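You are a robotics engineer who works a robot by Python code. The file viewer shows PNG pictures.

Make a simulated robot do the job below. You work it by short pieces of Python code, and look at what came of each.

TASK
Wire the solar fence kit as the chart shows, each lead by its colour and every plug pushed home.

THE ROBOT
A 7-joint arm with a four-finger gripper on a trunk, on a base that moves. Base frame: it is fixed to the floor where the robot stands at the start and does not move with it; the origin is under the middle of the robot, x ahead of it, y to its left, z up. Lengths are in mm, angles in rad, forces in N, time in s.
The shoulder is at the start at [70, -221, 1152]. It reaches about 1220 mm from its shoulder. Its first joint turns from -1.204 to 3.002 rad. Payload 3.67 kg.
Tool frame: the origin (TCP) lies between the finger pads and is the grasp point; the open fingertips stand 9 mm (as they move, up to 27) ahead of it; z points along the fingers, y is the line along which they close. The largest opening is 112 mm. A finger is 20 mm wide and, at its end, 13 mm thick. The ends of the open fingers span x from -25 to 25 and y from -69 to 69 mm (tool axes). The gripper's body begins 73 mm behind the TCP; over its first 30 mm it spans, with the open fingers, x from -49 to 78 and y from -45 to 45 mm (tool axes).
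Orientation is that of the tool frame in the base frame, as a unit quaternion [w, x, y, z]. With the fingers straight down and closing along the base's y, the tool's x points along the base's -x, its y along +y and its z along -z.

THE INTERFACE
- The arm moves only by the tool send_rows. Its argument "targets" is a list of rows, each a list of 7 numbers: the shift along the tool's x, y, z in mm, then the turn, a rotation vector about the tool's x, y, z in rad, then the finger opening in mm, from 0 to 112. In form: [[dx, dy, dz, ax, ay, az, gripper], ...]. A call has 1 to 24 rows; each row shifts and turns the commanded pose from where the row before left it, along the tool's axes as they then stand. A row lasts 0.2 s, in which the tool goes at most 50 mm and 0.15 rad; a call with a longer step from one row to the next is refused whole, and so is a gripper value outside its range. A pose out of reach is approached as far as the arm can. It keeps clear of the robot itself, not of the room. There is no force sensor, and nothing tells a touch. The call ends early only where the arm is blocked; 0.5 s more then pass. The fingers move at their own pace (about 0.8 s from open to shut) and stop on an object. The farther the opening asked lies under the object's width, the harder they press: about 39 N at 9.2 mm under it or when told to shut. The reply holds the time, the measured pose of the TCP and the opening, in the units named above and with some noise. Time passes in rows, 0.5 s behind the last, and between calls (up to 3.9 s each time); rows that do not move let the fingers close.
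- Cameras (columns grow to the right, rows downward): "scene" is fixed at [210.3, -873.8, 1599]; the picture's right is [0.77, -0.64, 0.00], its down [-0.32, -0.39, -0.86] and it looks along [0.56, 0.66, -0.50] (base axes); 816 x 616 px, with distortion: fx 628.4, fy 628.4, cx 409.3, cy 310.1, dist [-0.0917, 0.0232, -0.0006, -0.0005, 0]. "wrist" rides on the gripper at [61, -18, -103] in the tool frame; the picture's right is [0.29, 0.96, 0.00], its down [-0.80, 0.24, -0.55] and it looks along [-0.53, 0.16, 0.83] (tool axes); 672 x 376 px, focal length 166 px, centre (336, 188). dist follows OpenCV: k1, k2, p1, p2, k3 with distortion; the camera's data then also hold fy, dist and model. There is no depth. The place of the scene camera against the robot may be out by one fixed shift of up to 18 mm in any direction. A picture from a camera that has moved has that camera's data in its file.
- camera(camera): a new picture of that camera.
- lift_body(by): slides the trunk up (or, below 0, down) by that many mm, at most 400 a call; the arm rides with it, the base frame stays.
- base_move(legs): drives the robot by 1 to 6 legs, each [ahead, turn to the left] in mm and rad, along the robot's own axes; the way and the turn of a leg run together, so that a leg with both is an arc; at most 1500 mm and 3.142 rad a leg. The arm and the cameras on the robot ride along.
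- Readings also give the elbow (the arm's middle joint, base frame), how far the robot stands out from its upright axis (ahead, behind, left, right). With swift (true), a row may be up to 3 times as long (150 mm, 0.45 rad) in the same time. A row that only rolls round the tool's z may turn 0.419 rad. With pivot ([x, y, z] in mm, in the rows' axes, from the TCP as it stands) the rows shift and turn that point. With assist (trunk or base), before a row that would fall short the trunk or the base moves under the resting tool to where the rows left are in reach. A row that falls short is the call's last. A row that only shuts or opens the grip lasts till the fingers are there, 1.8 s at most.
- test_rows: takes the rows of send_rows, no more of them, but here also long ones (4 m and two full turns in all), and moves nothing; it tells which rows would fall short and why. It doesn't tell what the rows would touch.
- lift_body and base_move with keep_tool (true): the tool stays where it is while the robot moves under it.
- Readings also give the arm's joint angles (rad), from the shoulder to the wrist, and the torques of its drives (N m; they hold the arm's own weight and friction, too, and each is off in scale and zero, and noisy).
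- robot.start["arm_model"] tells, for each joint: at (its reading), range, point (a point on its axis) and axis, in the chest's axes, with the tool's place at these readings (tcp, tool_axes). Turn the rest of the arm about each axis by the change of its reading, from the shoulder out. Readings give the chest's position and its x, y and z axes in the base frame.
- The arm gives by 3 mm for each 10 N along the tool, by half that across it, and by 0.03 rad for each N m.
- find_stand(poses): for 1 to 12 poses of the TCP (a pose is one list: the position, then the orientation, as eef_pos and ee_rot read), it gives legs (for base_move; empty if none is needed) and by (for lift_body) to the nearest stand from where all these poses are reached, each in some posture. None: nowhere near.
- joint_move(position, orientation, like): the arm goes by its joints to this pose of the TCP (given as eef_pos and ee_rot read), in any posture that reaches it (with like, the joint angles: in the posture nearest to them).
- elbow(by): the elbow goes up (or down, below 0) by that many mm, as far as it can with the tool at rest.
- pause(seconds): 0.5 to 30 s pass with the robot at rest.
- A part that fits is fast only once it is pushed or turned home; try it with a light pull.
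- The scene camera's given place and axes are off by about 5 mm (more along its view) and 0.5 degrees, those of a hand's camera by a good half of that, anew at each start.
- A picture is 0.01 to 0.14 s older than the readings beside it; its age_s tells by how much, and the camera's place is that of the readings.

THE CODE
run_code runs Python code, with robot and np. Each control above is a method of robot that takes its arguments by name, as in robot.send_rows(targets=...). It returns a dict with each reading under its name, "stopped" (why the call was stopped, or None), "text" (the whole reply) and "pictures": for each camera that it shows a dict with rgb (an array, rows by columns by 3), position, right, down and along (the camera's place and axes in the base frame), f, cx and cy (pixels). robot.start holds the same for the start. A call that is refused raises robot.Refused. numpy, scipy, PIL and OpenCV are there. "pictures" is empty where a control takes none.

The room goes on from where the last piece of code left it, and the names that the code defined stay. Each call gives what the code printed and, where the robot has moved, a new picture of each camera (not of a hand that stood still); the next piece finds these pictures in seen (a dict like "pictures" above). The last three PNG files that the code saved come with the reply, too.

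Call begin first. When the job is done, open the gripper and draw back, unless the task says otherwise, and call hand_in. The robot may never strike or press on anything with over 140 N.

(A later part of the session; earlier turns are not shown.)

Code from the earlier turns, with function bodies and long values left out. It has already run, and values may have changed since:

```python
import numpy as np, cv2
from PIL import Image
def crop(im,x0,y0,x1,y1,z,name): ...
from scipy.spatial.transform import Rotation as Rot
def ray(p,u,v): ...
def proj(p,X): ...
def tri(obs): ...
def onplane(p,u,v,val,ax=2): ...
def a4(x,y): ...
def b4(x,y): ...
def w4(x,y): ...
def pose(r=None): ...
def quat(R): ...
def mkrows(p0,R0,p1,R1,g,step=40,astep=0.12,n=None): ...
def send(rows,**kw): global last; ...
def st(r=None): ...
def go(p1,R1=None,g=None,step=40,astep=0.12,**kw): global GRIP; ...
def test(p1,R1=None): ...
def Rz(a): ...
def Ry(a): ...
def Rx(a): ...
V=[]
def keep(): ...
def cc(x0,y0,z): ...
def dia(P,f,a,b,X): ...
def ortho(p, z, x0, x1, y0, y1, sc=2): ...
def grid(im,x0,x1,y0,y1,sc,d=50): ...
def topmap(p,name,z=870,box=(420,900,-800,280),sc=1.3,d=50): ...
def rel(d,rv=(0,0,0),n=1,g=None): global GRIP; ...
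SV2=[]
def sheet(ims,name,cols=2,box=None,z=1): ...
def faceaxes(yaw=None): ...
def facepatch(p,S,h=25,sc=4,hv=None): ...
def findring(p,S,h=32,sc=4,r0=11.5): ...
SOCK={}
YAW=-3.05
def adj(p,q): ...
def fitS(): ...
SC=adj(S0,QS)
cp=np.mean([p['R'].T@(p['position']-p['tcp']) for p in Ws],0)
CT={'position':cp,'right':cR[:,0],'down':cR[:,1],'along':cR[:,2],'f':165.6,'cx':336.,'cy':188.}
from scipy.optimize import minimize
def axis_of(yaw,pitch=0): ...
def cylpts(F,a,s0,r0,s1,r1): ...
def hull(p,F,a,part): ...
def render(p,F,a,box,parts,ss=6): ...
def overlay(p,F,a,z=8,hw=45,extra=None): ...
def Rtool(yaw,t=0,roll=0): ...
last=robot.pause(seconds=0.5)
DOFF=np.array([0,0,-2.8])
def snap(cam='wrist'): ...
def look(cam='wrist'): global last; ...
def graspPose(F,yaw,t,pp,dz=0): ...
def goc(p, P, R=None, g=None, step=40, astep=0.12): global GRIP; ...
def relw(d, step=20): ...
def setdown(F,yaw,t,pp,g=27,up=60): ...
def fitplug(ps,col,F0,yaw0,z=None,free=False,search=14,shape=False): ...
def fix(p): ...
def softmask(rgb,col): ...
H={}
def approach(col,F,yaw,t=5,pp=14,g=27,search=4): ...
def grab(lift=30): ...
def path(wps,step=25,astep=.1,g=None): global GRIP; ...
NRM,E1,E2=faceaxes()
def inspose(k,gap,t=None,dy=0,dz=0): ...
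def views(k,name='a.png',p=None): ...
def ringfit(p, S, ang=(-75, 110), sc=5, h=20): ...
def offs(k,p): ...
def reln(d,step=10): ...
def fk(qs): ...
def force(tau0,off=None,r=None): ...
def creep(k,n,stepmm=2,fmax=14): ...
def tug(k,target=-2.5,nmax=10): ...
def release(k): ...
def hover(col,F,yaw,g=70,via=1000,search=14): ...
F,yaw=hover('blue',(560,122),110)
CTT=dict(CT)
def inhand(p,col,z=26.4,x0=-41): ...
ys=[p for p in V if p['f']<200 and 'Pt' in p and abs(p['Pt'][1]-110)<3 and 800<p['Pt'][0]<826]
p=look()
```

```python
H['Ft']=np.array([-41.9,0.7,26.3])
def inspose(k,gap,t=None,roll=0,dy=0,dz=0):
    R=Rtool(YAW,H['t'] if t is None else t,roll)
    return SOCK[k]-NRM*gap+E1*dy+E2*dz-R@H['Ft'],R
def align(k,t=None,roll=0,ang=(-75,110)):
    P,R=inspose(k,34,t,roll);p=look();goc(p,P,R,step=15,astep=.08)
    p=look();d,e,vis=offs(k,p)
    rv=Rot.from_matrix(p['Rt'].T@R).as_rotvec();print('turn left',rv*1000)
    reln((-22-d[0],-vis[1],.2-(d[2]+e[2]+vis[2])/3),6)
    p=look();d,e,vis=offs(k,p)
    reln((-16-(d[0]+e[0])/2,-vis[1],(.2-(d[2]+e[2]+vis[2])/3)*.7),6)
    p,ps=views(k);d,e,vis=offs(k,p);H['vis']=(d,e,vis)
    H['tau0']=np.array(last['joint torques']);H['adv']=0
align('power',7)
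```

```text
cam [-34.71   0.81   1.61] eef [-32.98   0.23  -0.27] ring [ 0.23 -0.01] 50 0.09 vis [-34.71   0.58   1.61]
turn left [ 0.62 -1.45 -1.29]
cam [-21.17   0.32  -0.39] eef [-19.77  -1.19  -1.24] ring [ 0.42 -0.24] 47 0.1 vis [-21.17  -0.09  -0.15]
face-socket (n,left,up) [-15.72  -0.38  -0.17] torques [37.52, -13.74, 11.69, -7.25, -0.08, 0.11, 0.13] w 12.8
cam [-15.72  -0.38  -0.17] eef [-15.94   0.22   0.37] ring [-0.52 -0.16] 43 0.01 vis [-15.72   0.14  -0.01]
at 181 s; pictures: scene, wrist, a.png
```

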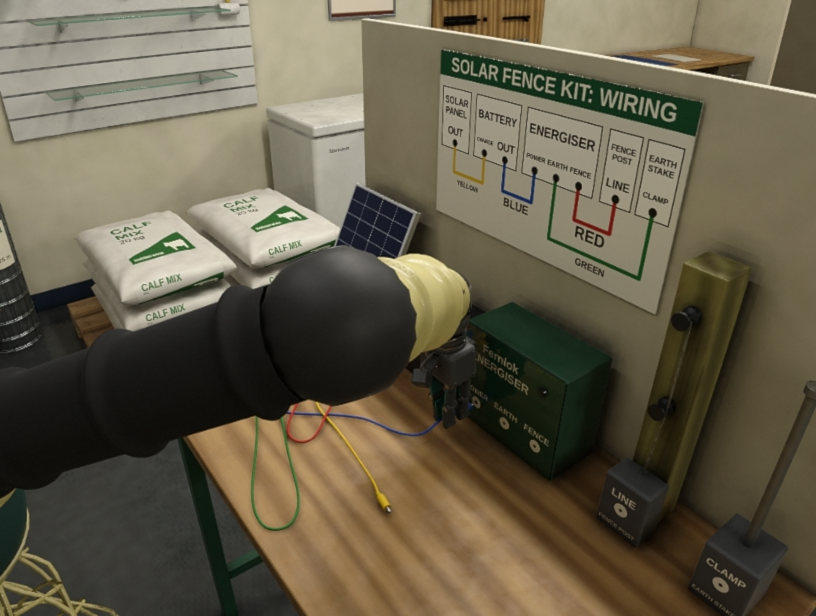

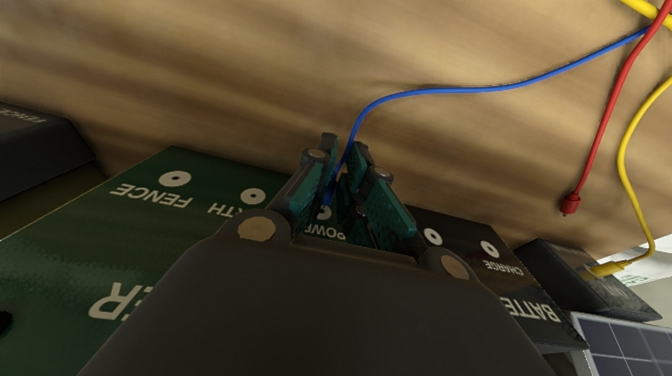

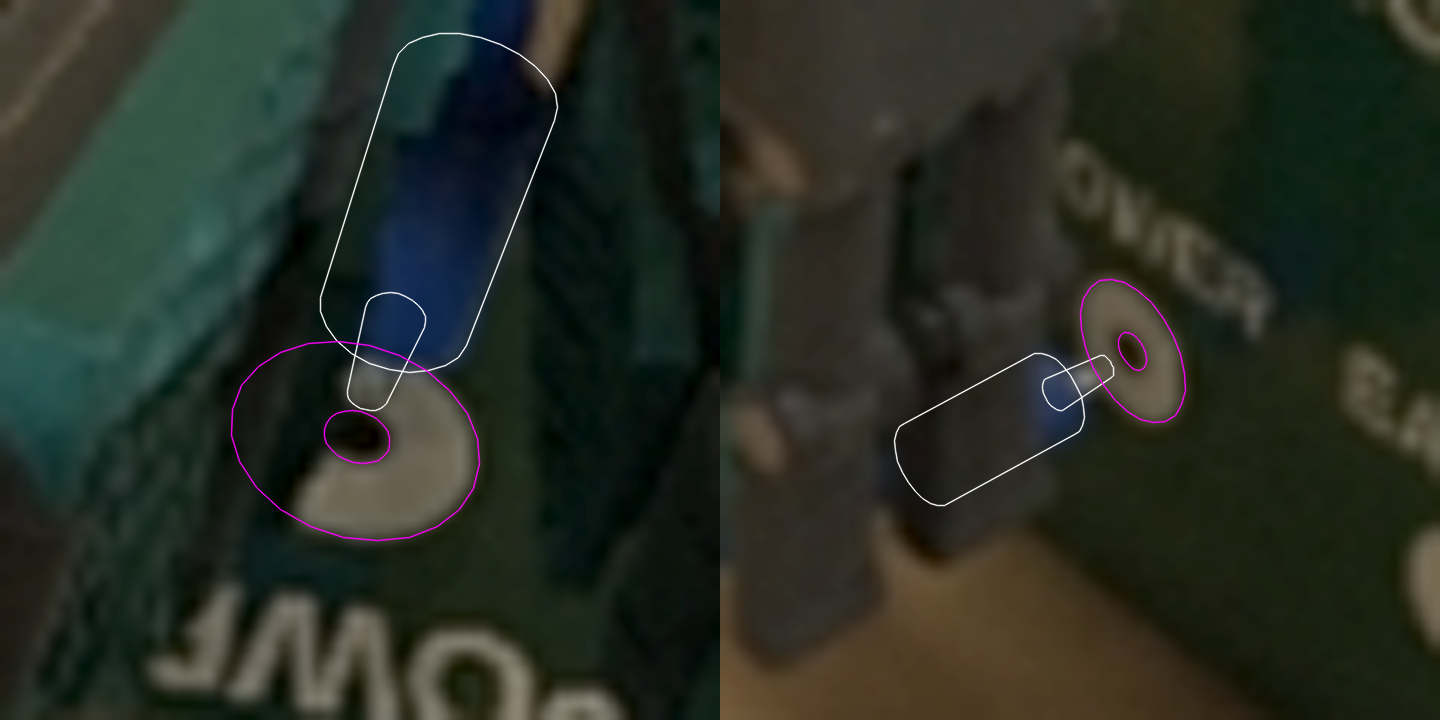

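```python
def wristforce(tau0):
    P,ax,pt=fk(last['joint angles']);P=P+pose()[1]@H['Ft'];J=np.cross(ax,(P-pt)/1000)@NRM
    d=np.array(last['joint torques'])-tau0
    return (J[4:6]@d[4:6])/(J[4:6]@J[4:6]),(J[:4]@d[:4])/(J[:4]@J[:4])
def creep(k,n,stepmm=2,fmax=14):
    for i in range(n):
        reln((stepmm,0,0));p=look();f=force(H['tau0'])
        F=p['Pt']+p['Rt']@H['Ft']-SOCK[k];e=p['tcp']+p['Rt']@H['Ft']-SOCK[k];H['adv']+=stepmm;H['n']=(F+e)@NRM/2
        print('adv %.1f'%H['adv'],'pos',np.array([(F+e)@NRM,(F+e)@E1,(F+e)@E2])/2,'force',f,'wrist/arm %.1f %.1f'%wristforce(H['tau0']),'w',last['width'])
        if f[0]>fmax: break
    return p
reln((2,0,0.4));p=look();H['tau0']=np.array(last['joint torques'])
p=creep('power',13,2,fmax=17)
p,ps=views('power',p=p)
```

```text
adv 2.0 pos [-12.66  -0.67   0.59] force [ 0.19  0.11 -0.17] wrist/arm -0.1 0.1 w 12.8
adv 4.0 pos [-11.42   1.34   0.27] force [-0.08  0.04 -0.05] wrist/arm -0.4 0.1 w 12.8
adv 6.0 pos [-8.81 -0.51 -0.15] force [ 0.88 -0.66 -0.11] wrist/arm 0.8 0.8 w 12.8
adv 8.0 pos [-7.63  0.57 -0.29] force [2.93 0.13 0.71] wrist/arm 3.2 3.7 w 12.8
adv 10.0 pos [-6.22 -0.42 -0.24] force [6.12 1.41 0.76] wrist/arm 7.2 6.4 w 12.8
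adv 12.0 pos [-5.53 -0.16 -0.53] force [8.34 0.43 0.61] wrist/arm 9.0 8.7 w 12.8
adv 14.0 pos [-3.96  0.44 -0.4 ] force [11.98  2.18 -0.28] wrist/arm 12.9 10.9 w 12.8
adv 16.0 pos [-1.52  0.03 -0.91] force [8.82 1.85 0.18] wrist/arm 9.2 8.7 w 12.8
adv 18.0 pos [ 0.24  0.27 -0.26] force [13.41  2.93 -0.28] wrist/arm 14.3 12.3 w 12.8
adv 20.0 pos [ 0.04  0.14 -0.07] force [17.81  2.97 -1.01] wrist/arm 18.9 15.6 w 12.8
face-socket (n,left,up) [ 0.08 -0.24  0.53] torques [42.32, -15.29, 14.64, -14.25, -1.84, 4.23, 0.0] w 12.8
at 192 s; pictures: scene, wrist, a.png
```

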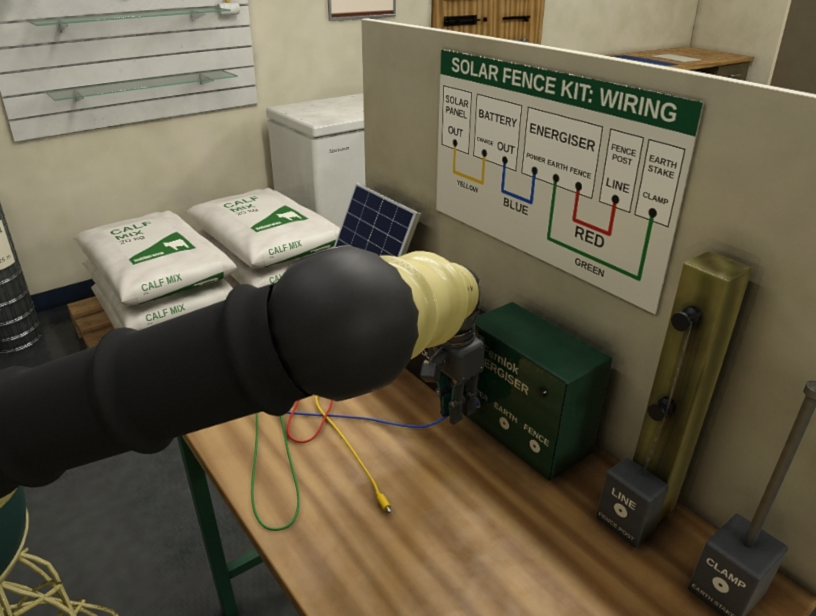

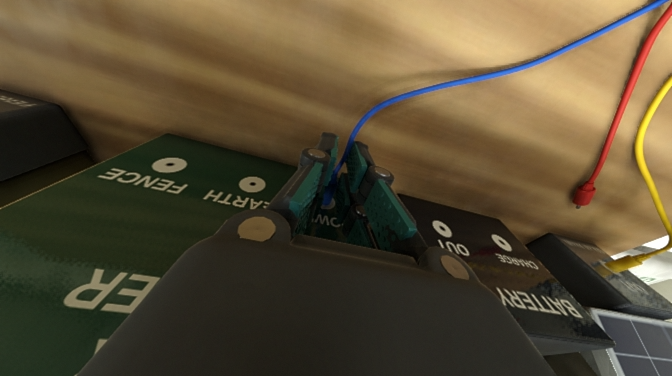

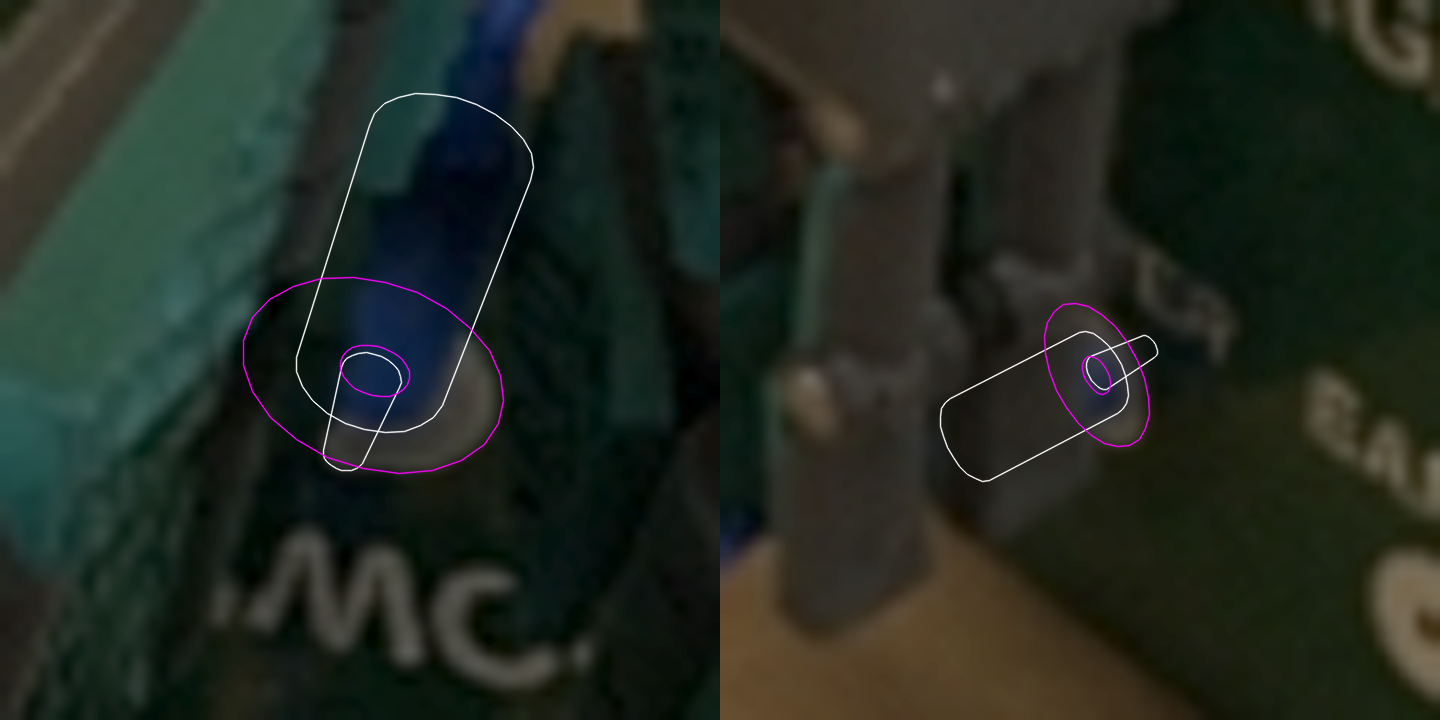

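```python
creep('power',1,1,99);tug('power');release('power')
go([720,-130,1030],Rtool(10,0),g=100);p=look()
topmap(p,'a.png',z=854,box=(450,880,-450,200),sc=2)
crop(p['rgb'],280,0,520,150,5,'b.png')
```

```text
adv 21.0 pos [-0.08  0.58 -0.41] force [19.88  1.96 -0.69] wrist/arm 20.9 18.1 w 12.8
adv 18.0 pos [-0.54  0.95 -0.56] force [14.14  2.23 -0.39] wrist/arm 14.3 13.3 w 12.8
adv 15.0 pos [-0.3   0.59 -0.14] force [3.81 1.43 0.83] wrist/arm 4.5 4.5 w 12.8
adv 12.8 pos [-0.49  0.13  0.06] force [-1.28  0.13  1.89] wrist/arm -0.7 1.0 w 12.8
adv 12.0 pos [ 0.11  0.15 -0.26] force [-5.47 -0.33  1.46] wrist/arm -5.3 -3.5 w 12.8
adv 16.0 pos [-0.26  0.38 -0.58] force [ 3.57 -1.08  1.42] wrist/arm 4.5 5.1 w 12.8
adv 14.0 pos [-0.28  0.35 -0.54] force [ 1.31 -1.78  1.95] wrist/arm 1.4 4.1 w 12.8
at 204 s; pictures: scene, wrist, a.png, b.png
```

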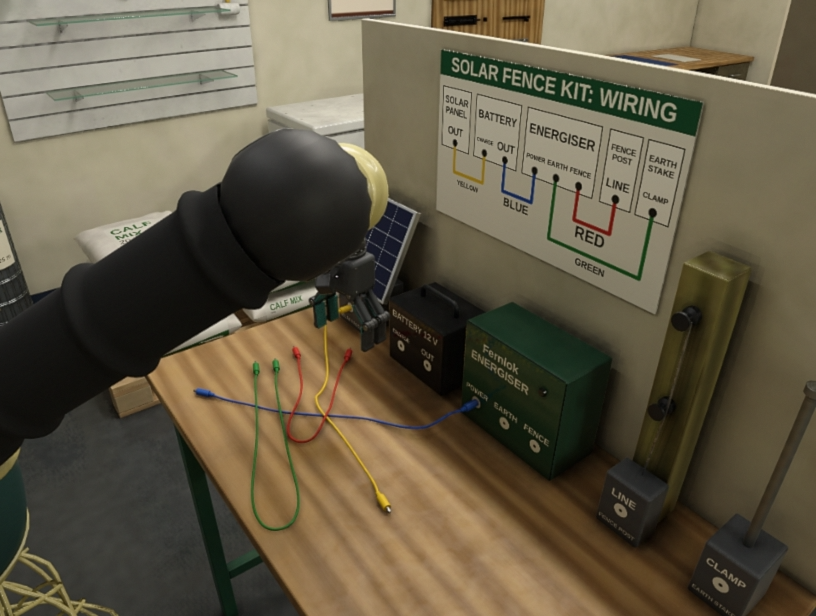

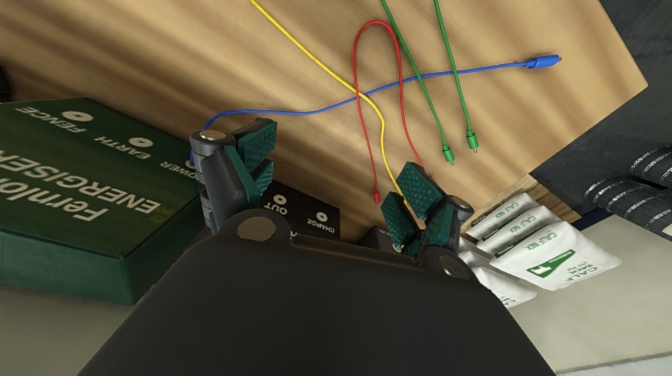

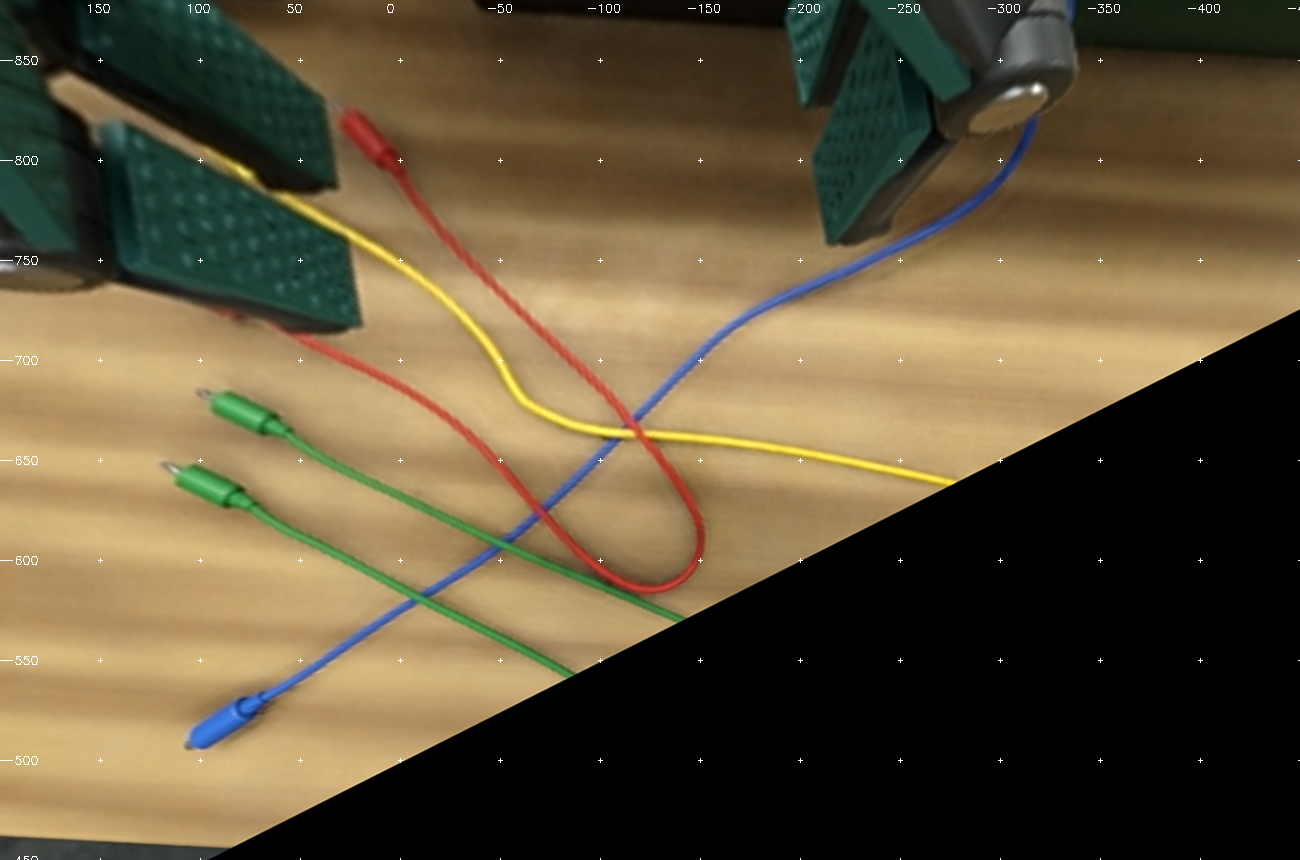

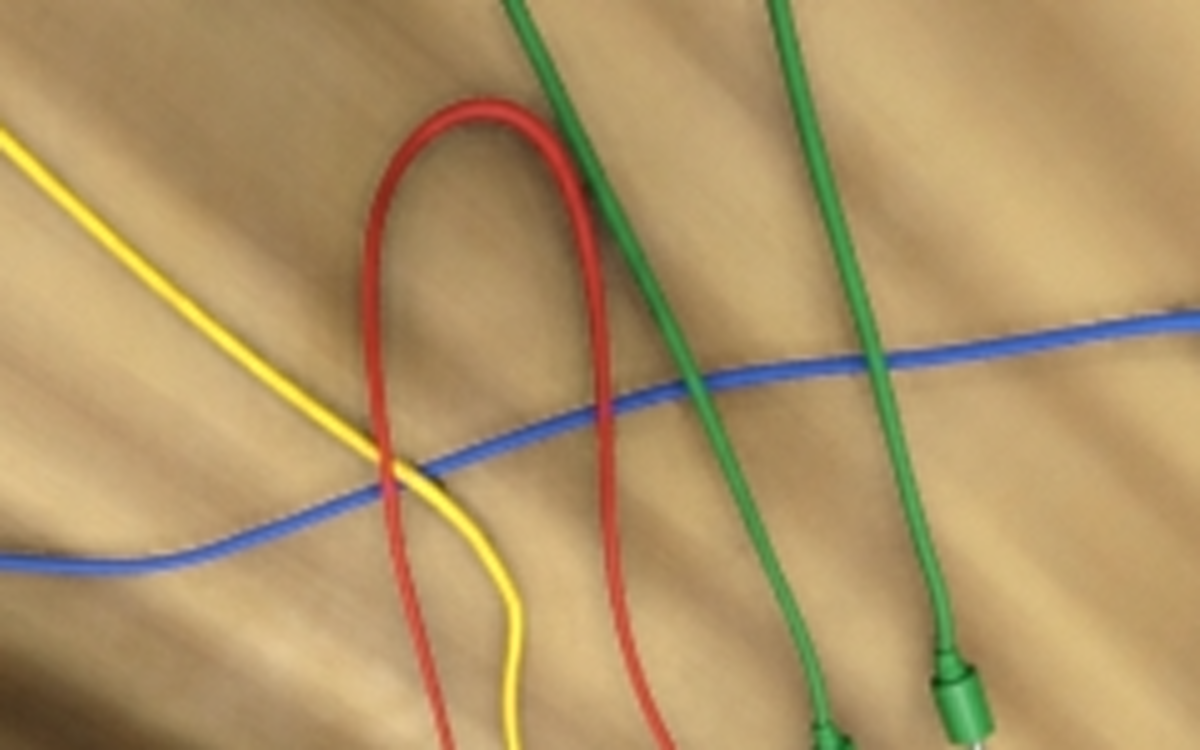

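```python
F,yaw=hover('red',(822,24),43,g=60,search=7)
approach('red',F,yaw,t=5,pp=15.5)
grab()
print(inhand(H['held'],'red'))
```

```text
t 207.7 pos [794.5, -3.0, 927.8] q [-0.001, -0.366, 0.931, 0.001] w 59.7 j [1.99, 0.332, 0.956, 1.574, -1.136, -1.138, 0.272] elbow [537.5, -360.3, 1337.0]
[816.43  20.36  42.7 ]
[816.28  20.44  42.91]
[817.4   20.26  42.03] [785.28  -8.34 900.34] [784.96  -8.67 899.58]
[817.73  21.38  42.42] [785.    -8.17 885.21] [785.64  -8.37 883.58]
[786.33  -9.29 879.92] [785.3, -7.6, 880.0] [40.85, -0.17, 11.38, -6.78, -0.07, 0.25, 0.03]
[785.49  -6.74 878.99] [785.0, -7.2, 878.1] 12.7 [42.12, -0.12, 11.51, -6.15, 0.06, 0.12, 0.03]
[-40.24   0.3   26.58] [-39.11  -2.23  25.73] [-1.   -0.    0.09]
12.7
[-39.98  -0.28  26.4 ]
at 216 s; pictures: scene, wrist, a.png, b.png
```

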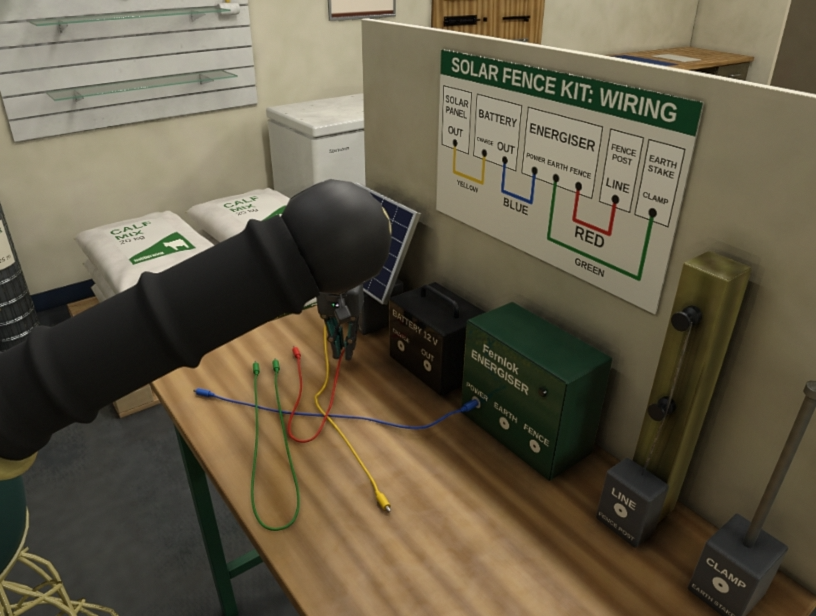

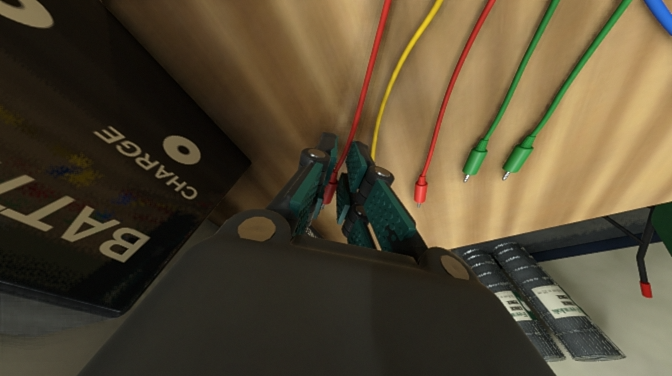

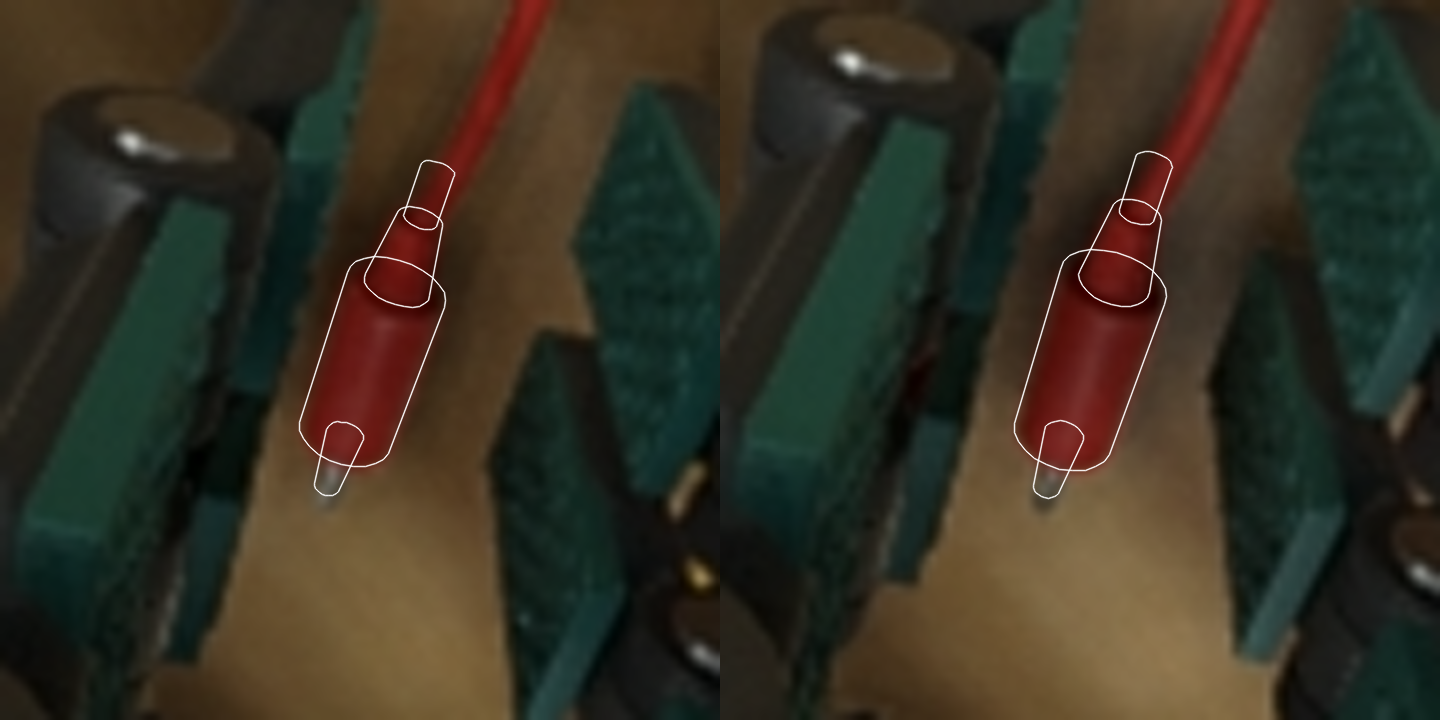

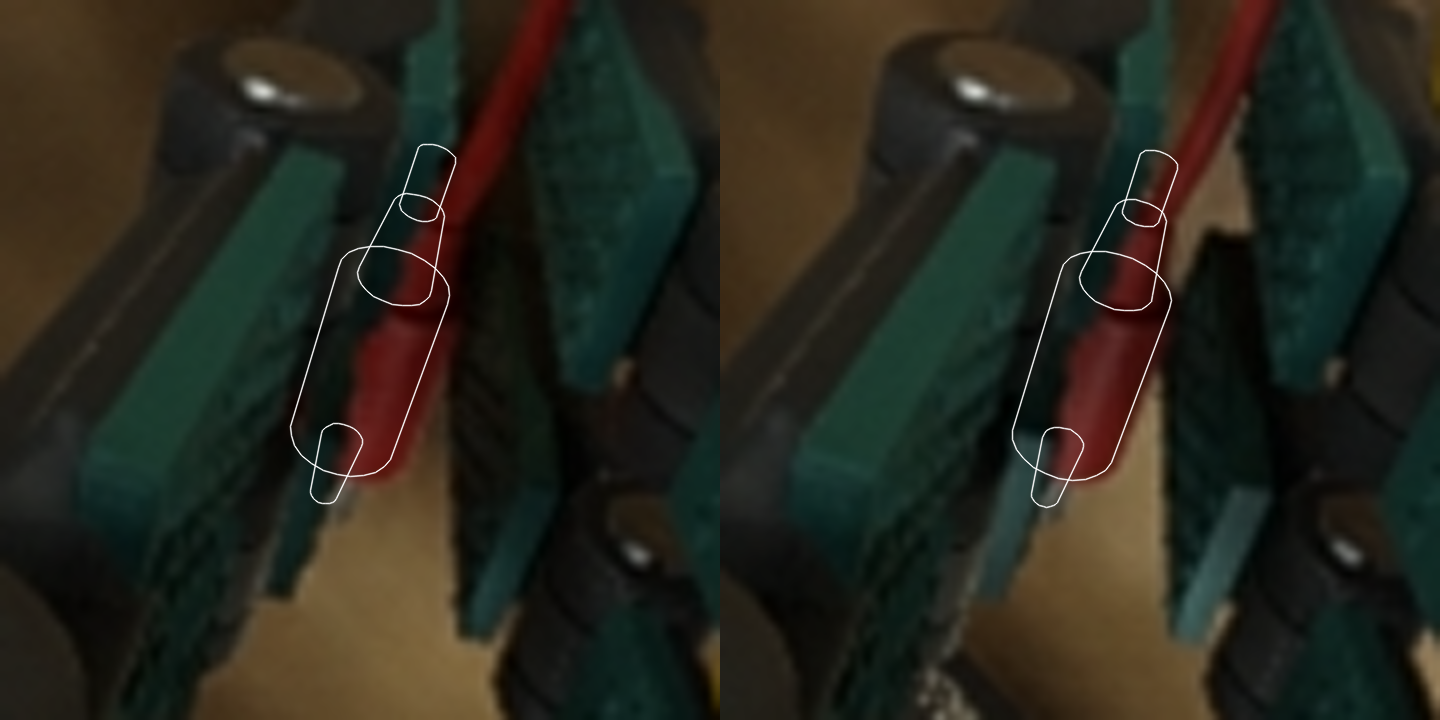

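```python
H['Ft']=np.array([-40.3,0.6,26.4])
def offs(k,p):
    F=p['Pt']+p['Rt']@H['Ft'];d=F-SOCK[k];d=np.array([d@NRM,d@E1,d@E2])
    e=np.array(p['tcp'])+p['Rt']@H['Ft']-SOCK[k];e=np.array([e@NRM,e@E1,e@E2])
    ro=np.degrees(np.arctan2(p['Rt'][:,1]@E2,p['Rt'][:,1]@E1))
    r,n,res=ringfit(p,SOCK[k],ang=(-60+ro,110+ro))
    vis=d-np.array([0,r[0],r[1]])
    print('cam',d,'eef',e,'ring',r,n,round(res,2),'vis',vis);return d,e,vis
def align(k,t=None,roll=0,gap=16):
    P,R=inspose(k,36,t,roll);p=look();goc(p,P,R,step=15,astep=.08)
    u1=np.array([0,np.cos(np.radians(roll)),np.sin(np.radians(roll))]);u2=np.array([0,-u1[2],u1[1]])
    for gp,gain in((gap+7,1),(gap,.7)):
        p=look();d,e,vis=offs(k,p)
        reln(np.array([-gp-(d[0]+e[0])/2,0,0])-u1*(vis@u1)+u2*gain*(.5-(d+e+vis)@u2/3),6)
    p,ps=views(k);d,e,vis=offs(k,p);H['vis']=(d,e,vis)
    H['tau0']=np.array(last['joint torques']);H['adv']=0
P,R=inspose('fence',60,7,30);print(P,test(P,R))
path([((745,-70,1000),Rtool(25,5)),((710,-230,1040),Rtool(-10,5)),((720,-400,1000),Rtool(-20,6,15)),(P+[0,0,25],R)],step=22);st()
```

```text
[ 749.03 -447.75  918.14] every row is in reach
t 222.3 pos [748.5, -446.9, 945.2] q [0.065, 0.038, 0.963, 0.258] w 12.7 j [2.157, 1.178, 0.771, 1.663, -0.876, -1.016, 0.25] elbow [268.9, -694.0, 1252.2]
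at 222 s; pictures: scene, wrist
```

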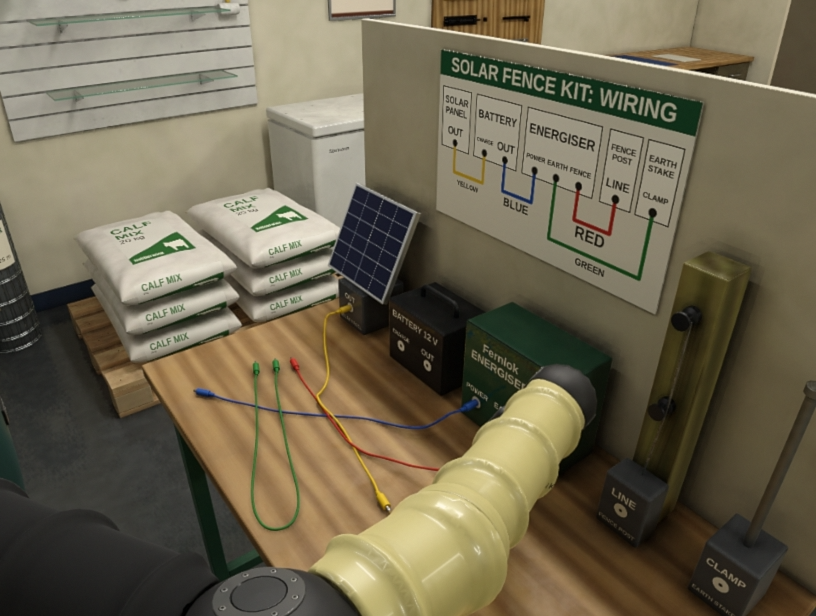

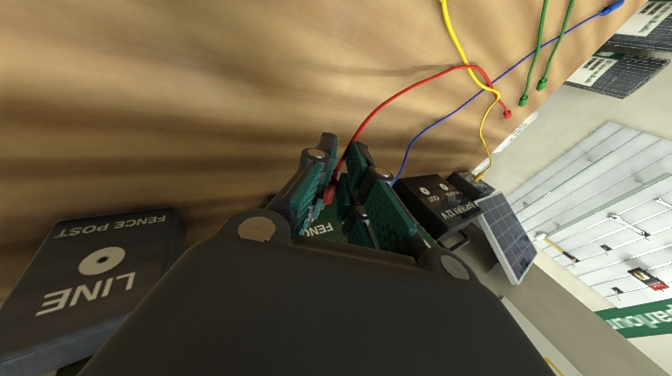

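```python
print('insulator',tri([(SC,*b4(808,578)),(fix(SV2[0]),70,335)]))
print('lamp',tri([(SC,*b4(534,532)),(fix(SV2[6]),807-672,260),(fix(SV2[7]),17,620-376)]))
align('fence',7,30,gap=18)
```

```text
insulator (array([ 867.5 , -613.35, 1070.82]), array([0.6, 0.6]))
lamp (array([ 851.33, -441.95, 1009.44]), array([0.17, 0.75, 0.65]))
cam [-35.48  -1.09  -0.93] eef [-35.14  -1.56   0.57] ring [ 1.   -2.06] 50 0.09 vis [-35.48  -2.1    1.13]
cam [-24.64  -0.76  -0.45] eef [-23.45  -0.54  -0.85] ring [-0.3  -0.79] 50 0.09 vis [-24.64  -0.45   0.34]
face-socket (n,left,up) [-16.72  -1.02   1.67] torques [31.84, -19.78, 13.6, -5.1, 0.55, 0.34, 0.06] w 12.7
cam [-16.72  -1.02   1.67] eef [-18.89   0.29   0.64] ring [-1.94  1.48] 49 0.09 vis [-16.72   0.92   0.18]
at 228 s; pictures: scene, wrist, a.png
```

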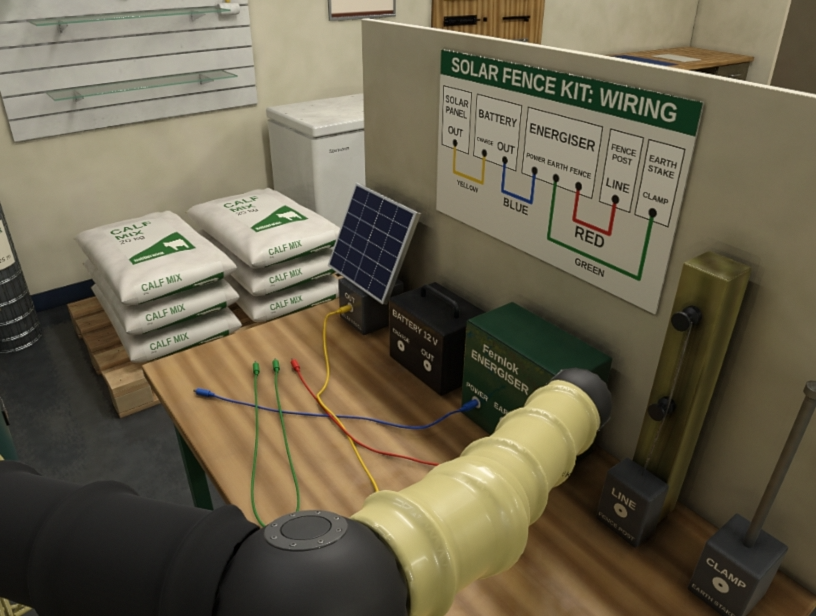

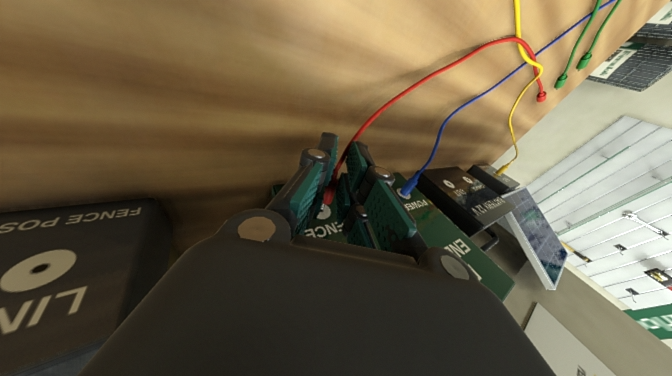

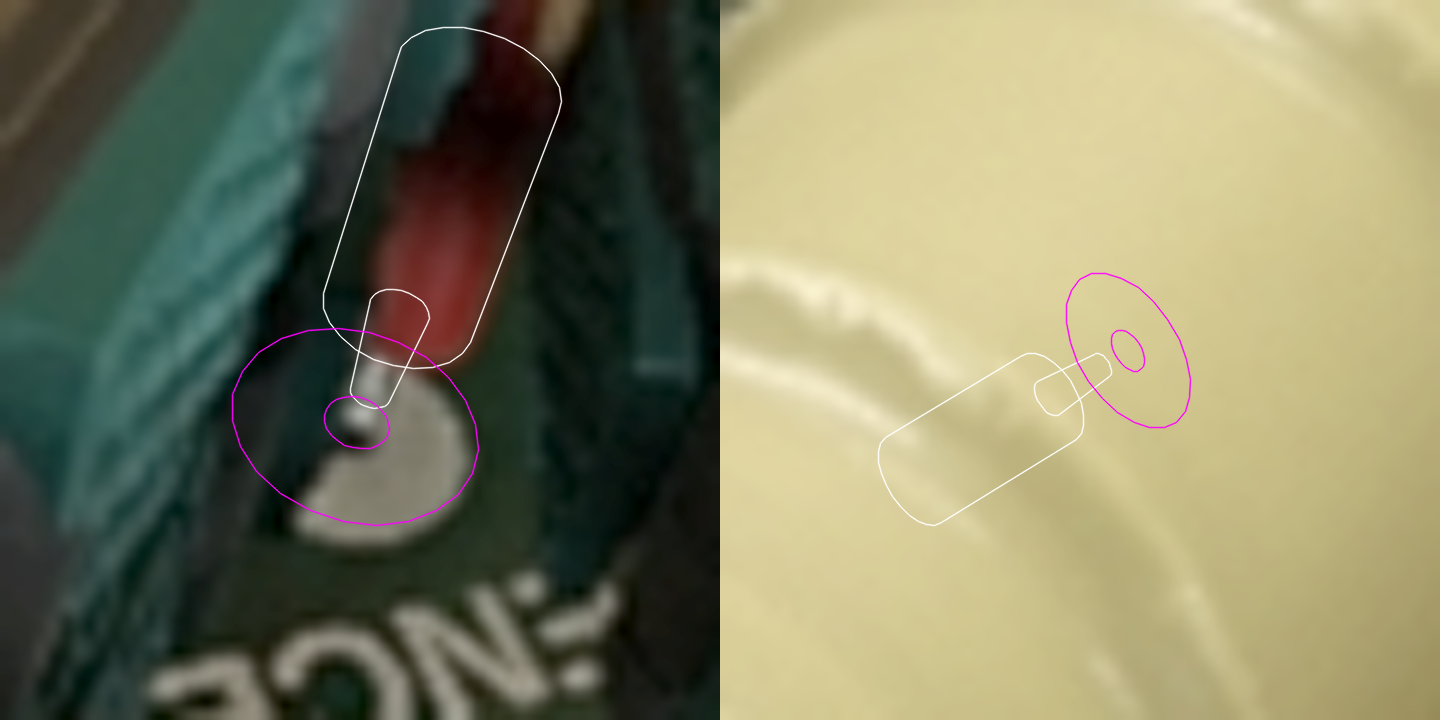

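```python
reln((1,-0.4,0));p=look();H['tau0']=np.array(last['joint torques'])
p=creep('fence',14,2,fmax=17)
p,ps=views('fence',p=p)
```

```text
adv 2.0 pos [-15.58  -0.65   0.45] force [-0.18 -0.08  0.5 ] wrist/arm 0.0 0.5 w 12.7
adv 4.0 pos [-14.84   0.31  -0.03] force [-0.45 -0.6   0.53] wrist/arm 0.1 0.1 w 12.7
adv 6.0 pos [-11.82   0.96   0.22] force [0.93 0.05 0.74] wrist/arm 0.7 2.4 w 12.7
adv 8.0 pos [-10.41   0.77   0.26] force [ 2.96 -1.7   1.71] wrist/arm 4.4 4.9 w 12.7
adv 10.0 pos [-9.24  0.81 -0.05] force [ 3.06 -0.75  2.89] wrist/arm 4.7 6.7 w 12.7
adv 12.0 pos [-7.85  1.    0.22] force [ 3.14 -1.24  3.63] wrist/arm 5.2 7.7 w 12.7
adv 14.0 pos [-6.37  0.21  0.01] force [ 6.87 -2.46  3.3 ] wrist/arm 9.4 10.7 w 12.7
adv 16.0 pos [-5.13  1.09 -0.57] force [10.02 -0.91  2.85] wrist/arm 12.3 13.0 w 12.7
adv 18.0 pos [-3.47  0.15  0.02] force [ 9.69 -1.18  2.39] wrist/arm 11.1 12.7 w 12.7
adv 20.0 pos [-0.53  0.7  -0.36] force [10.7   0.26  1.6 ] wrist/arm 12.9 11.6 w 12.7
adv 22.0 pos [-0.24 -0.16  0.41] force [15.16 -0.65  0.91] wrist/arm 17.0 15.2 w 12.7
adv 24.0 pos [-0.85  0.53 -0.03] force [19.88 -0.65  0.38] wrist/arm 21.9 18.9 w 12.7
face-socket (n,left,up) [-1.18  0.09  0.09] torques [38.4, -22.7, 16.59, -11.47, 0.13, 5.59, 0.09] w 12.7
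at 241 s; pictures: scene, wrist, a.png
```

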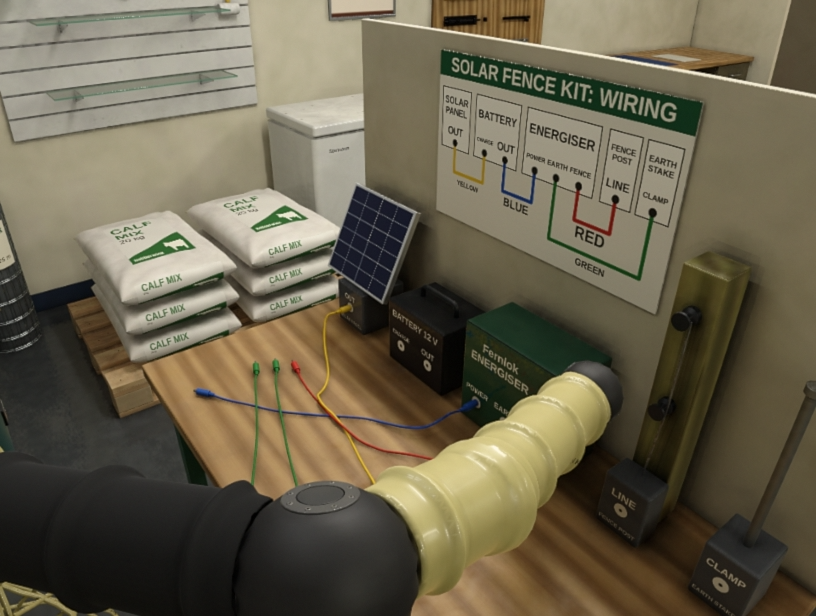

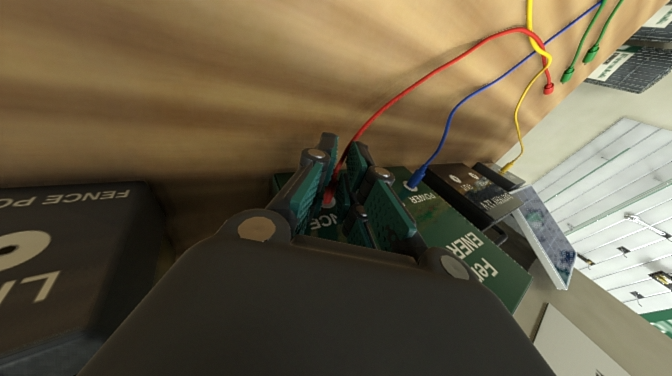

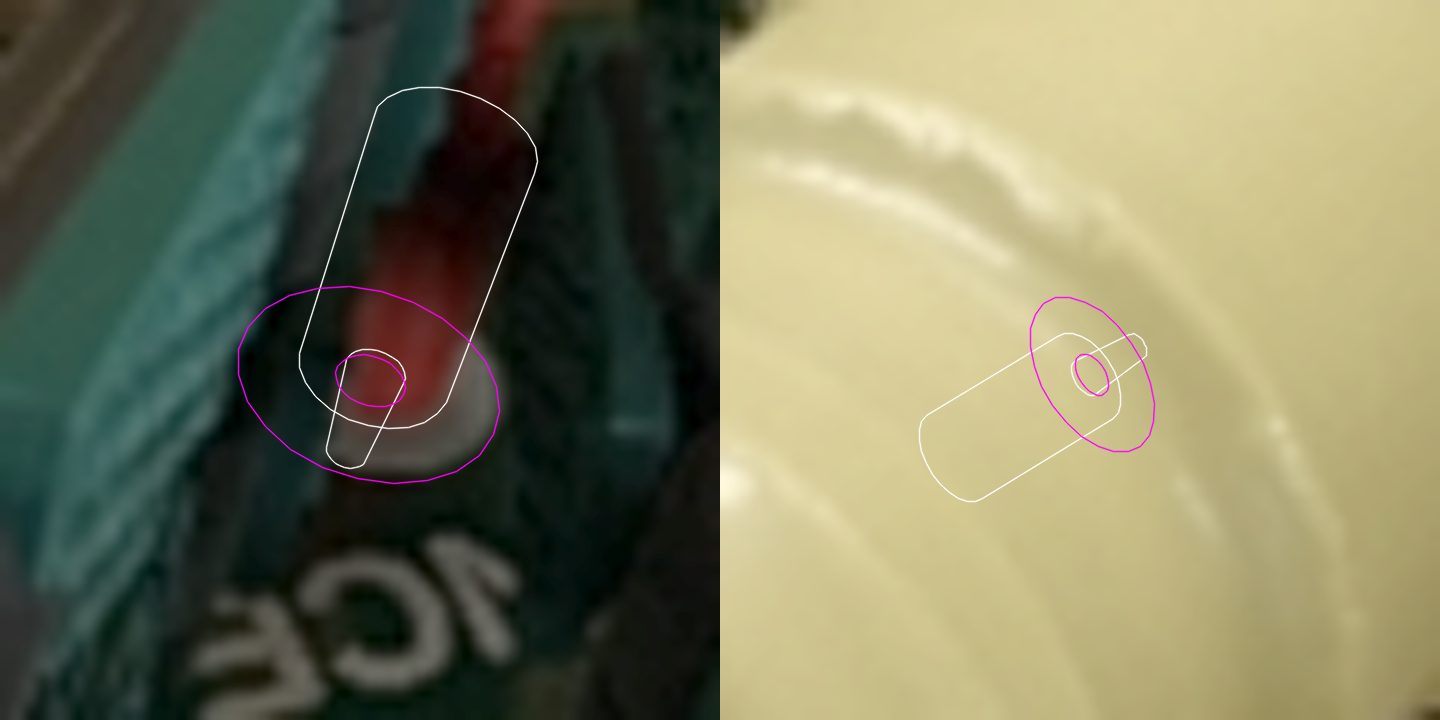

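```python
def release(k):
    creep(k,1,4,99);creep(k,1,-2,99)
    rel((0,0,0),g=34,n=3);rel((6,0,-23),n=3);reln((-35,0,25),20)
tug('fence');release('fence')
go([720,-330,1020],Rtool(0));go([680,-50,1020],Rtool(40),g=80)
ps=snap('scene');topmap(ps,'b.png',z=854)
```

```text
adv 21.0 pos [-1.36  0.8  -0.04] force [15.37  1.49 -0.08] wrist/arm 15.5 14.9 w 12.7
adv 18.0 pos [-0.61  0.77 -0.09] force [ 4.49 -0.52  1.56] wrist/arm 5.4 6.4 w 12.7
adv 15.6 pos [-0.34  0.16 -0.17] force [-1.6  -1.72  2.62] wrist/arm -0.2 1.9 w 12.7
adv 14.8 pos [-0.39  0.16 -0.17] force [-6.33 -2.45  3.83] wrist/arm -5.3 -0.3 w 12.7
adv 18.8 pos [-1.31  0.38  0.22] force [ 5.68 -0.94  3.13] wrist/arm 8.3 8.9 w 12.7
adv 16.8 pos [-0.66  0.3  -0.12] force [ 2.5  -1.84  1.92] wrist/arm 3.3 5.4 w 12.7
at 253 s; pictures: scene, wrist, b.png
```

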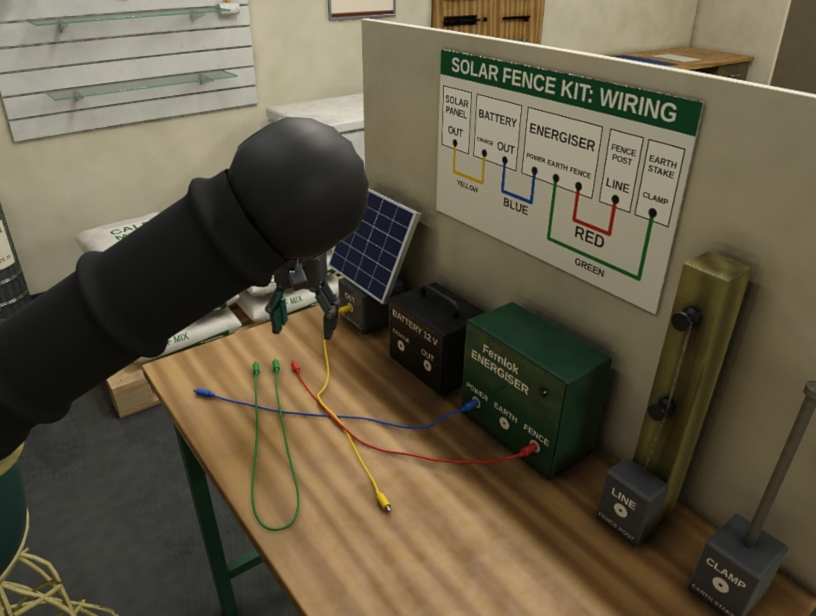

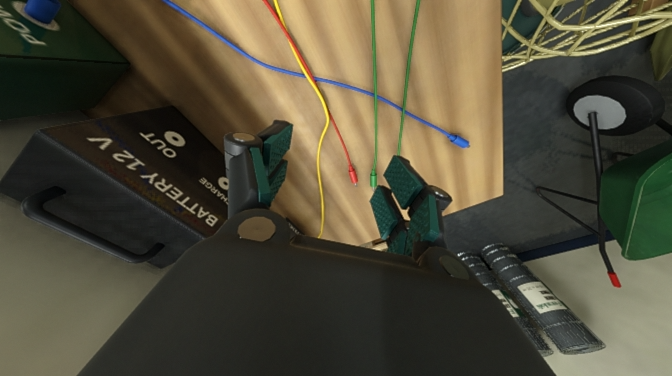

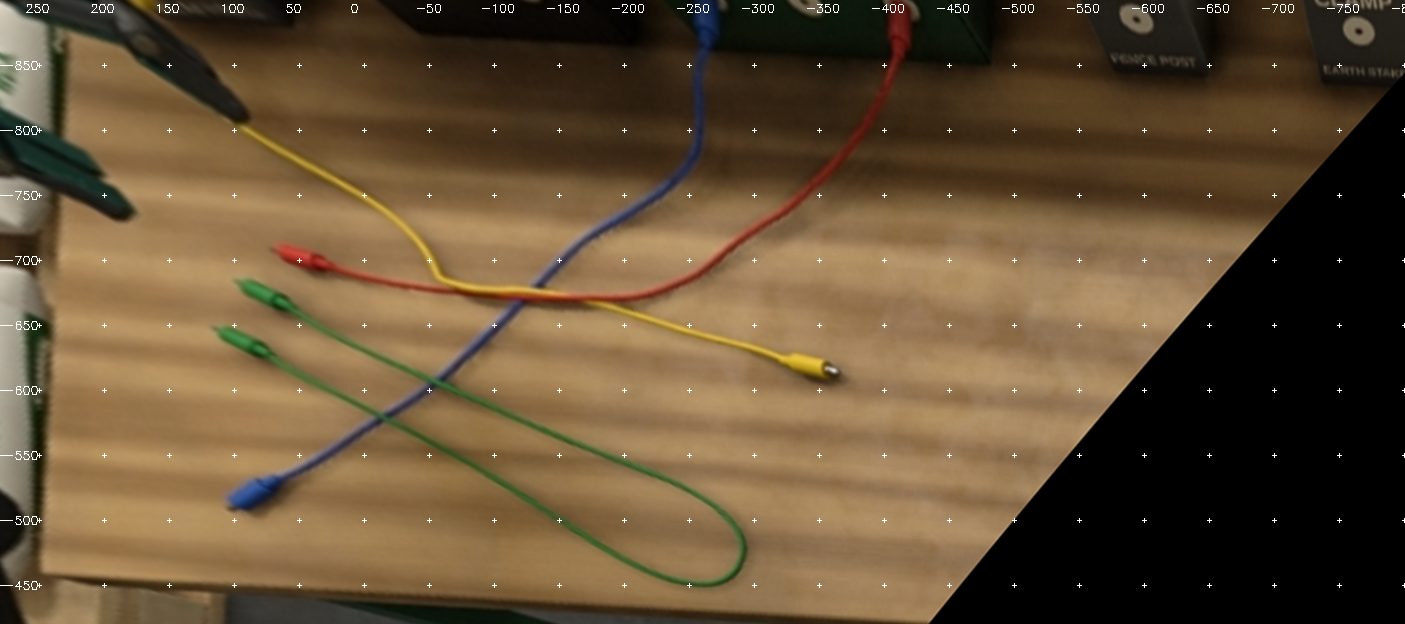

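```python
F,yaw=hover('red',(707,60),70,g=60,search=7)
approach('red',F,yaw,t=5,pp=14.5)
grab()
print(inhand(H['held'],'red'))
```

```text
t 256.3 pos [696.0, 25.0, 926.7] q [0.003, -0.575, 0.818, -0.002] w 60.4 j [2.032, 0.36, 0.991, 1.826, -1.222, -1.098, 0.031] elbow [523.5, -376.1, 1356.7]
[703.96  56.46  74.31]
[703.95  56.2   74.46]
[703.99  54.65  74.41] [693.27  12.37 899.8 ] [692.76  15.97 899.58]
[704.03  53.53  74.67] [692.06  15.06 881.5 ] [692.76  14.43 883.58]
[692.69  13.87 880.4 ] [692.1, 14.8, 879.7] [39.82, -0.08, 11.73, -5.51, 0.05, 0.14, 0.07]
[692.24  14.02 879.93] [691.8, 14.9, 879.2] 12.9 [39.52, 0.31, 11.8, -5.47, 0.06, 0.13, 0.05]
[-40.06   0.65  27.17] [-40.07   0.17  26.71] [-1.   -0.01  0.09]
12.9
[-40.35  -0.26  26.4 ]
at 265 s; pictures: scene, wrist, a.png, b.png
```

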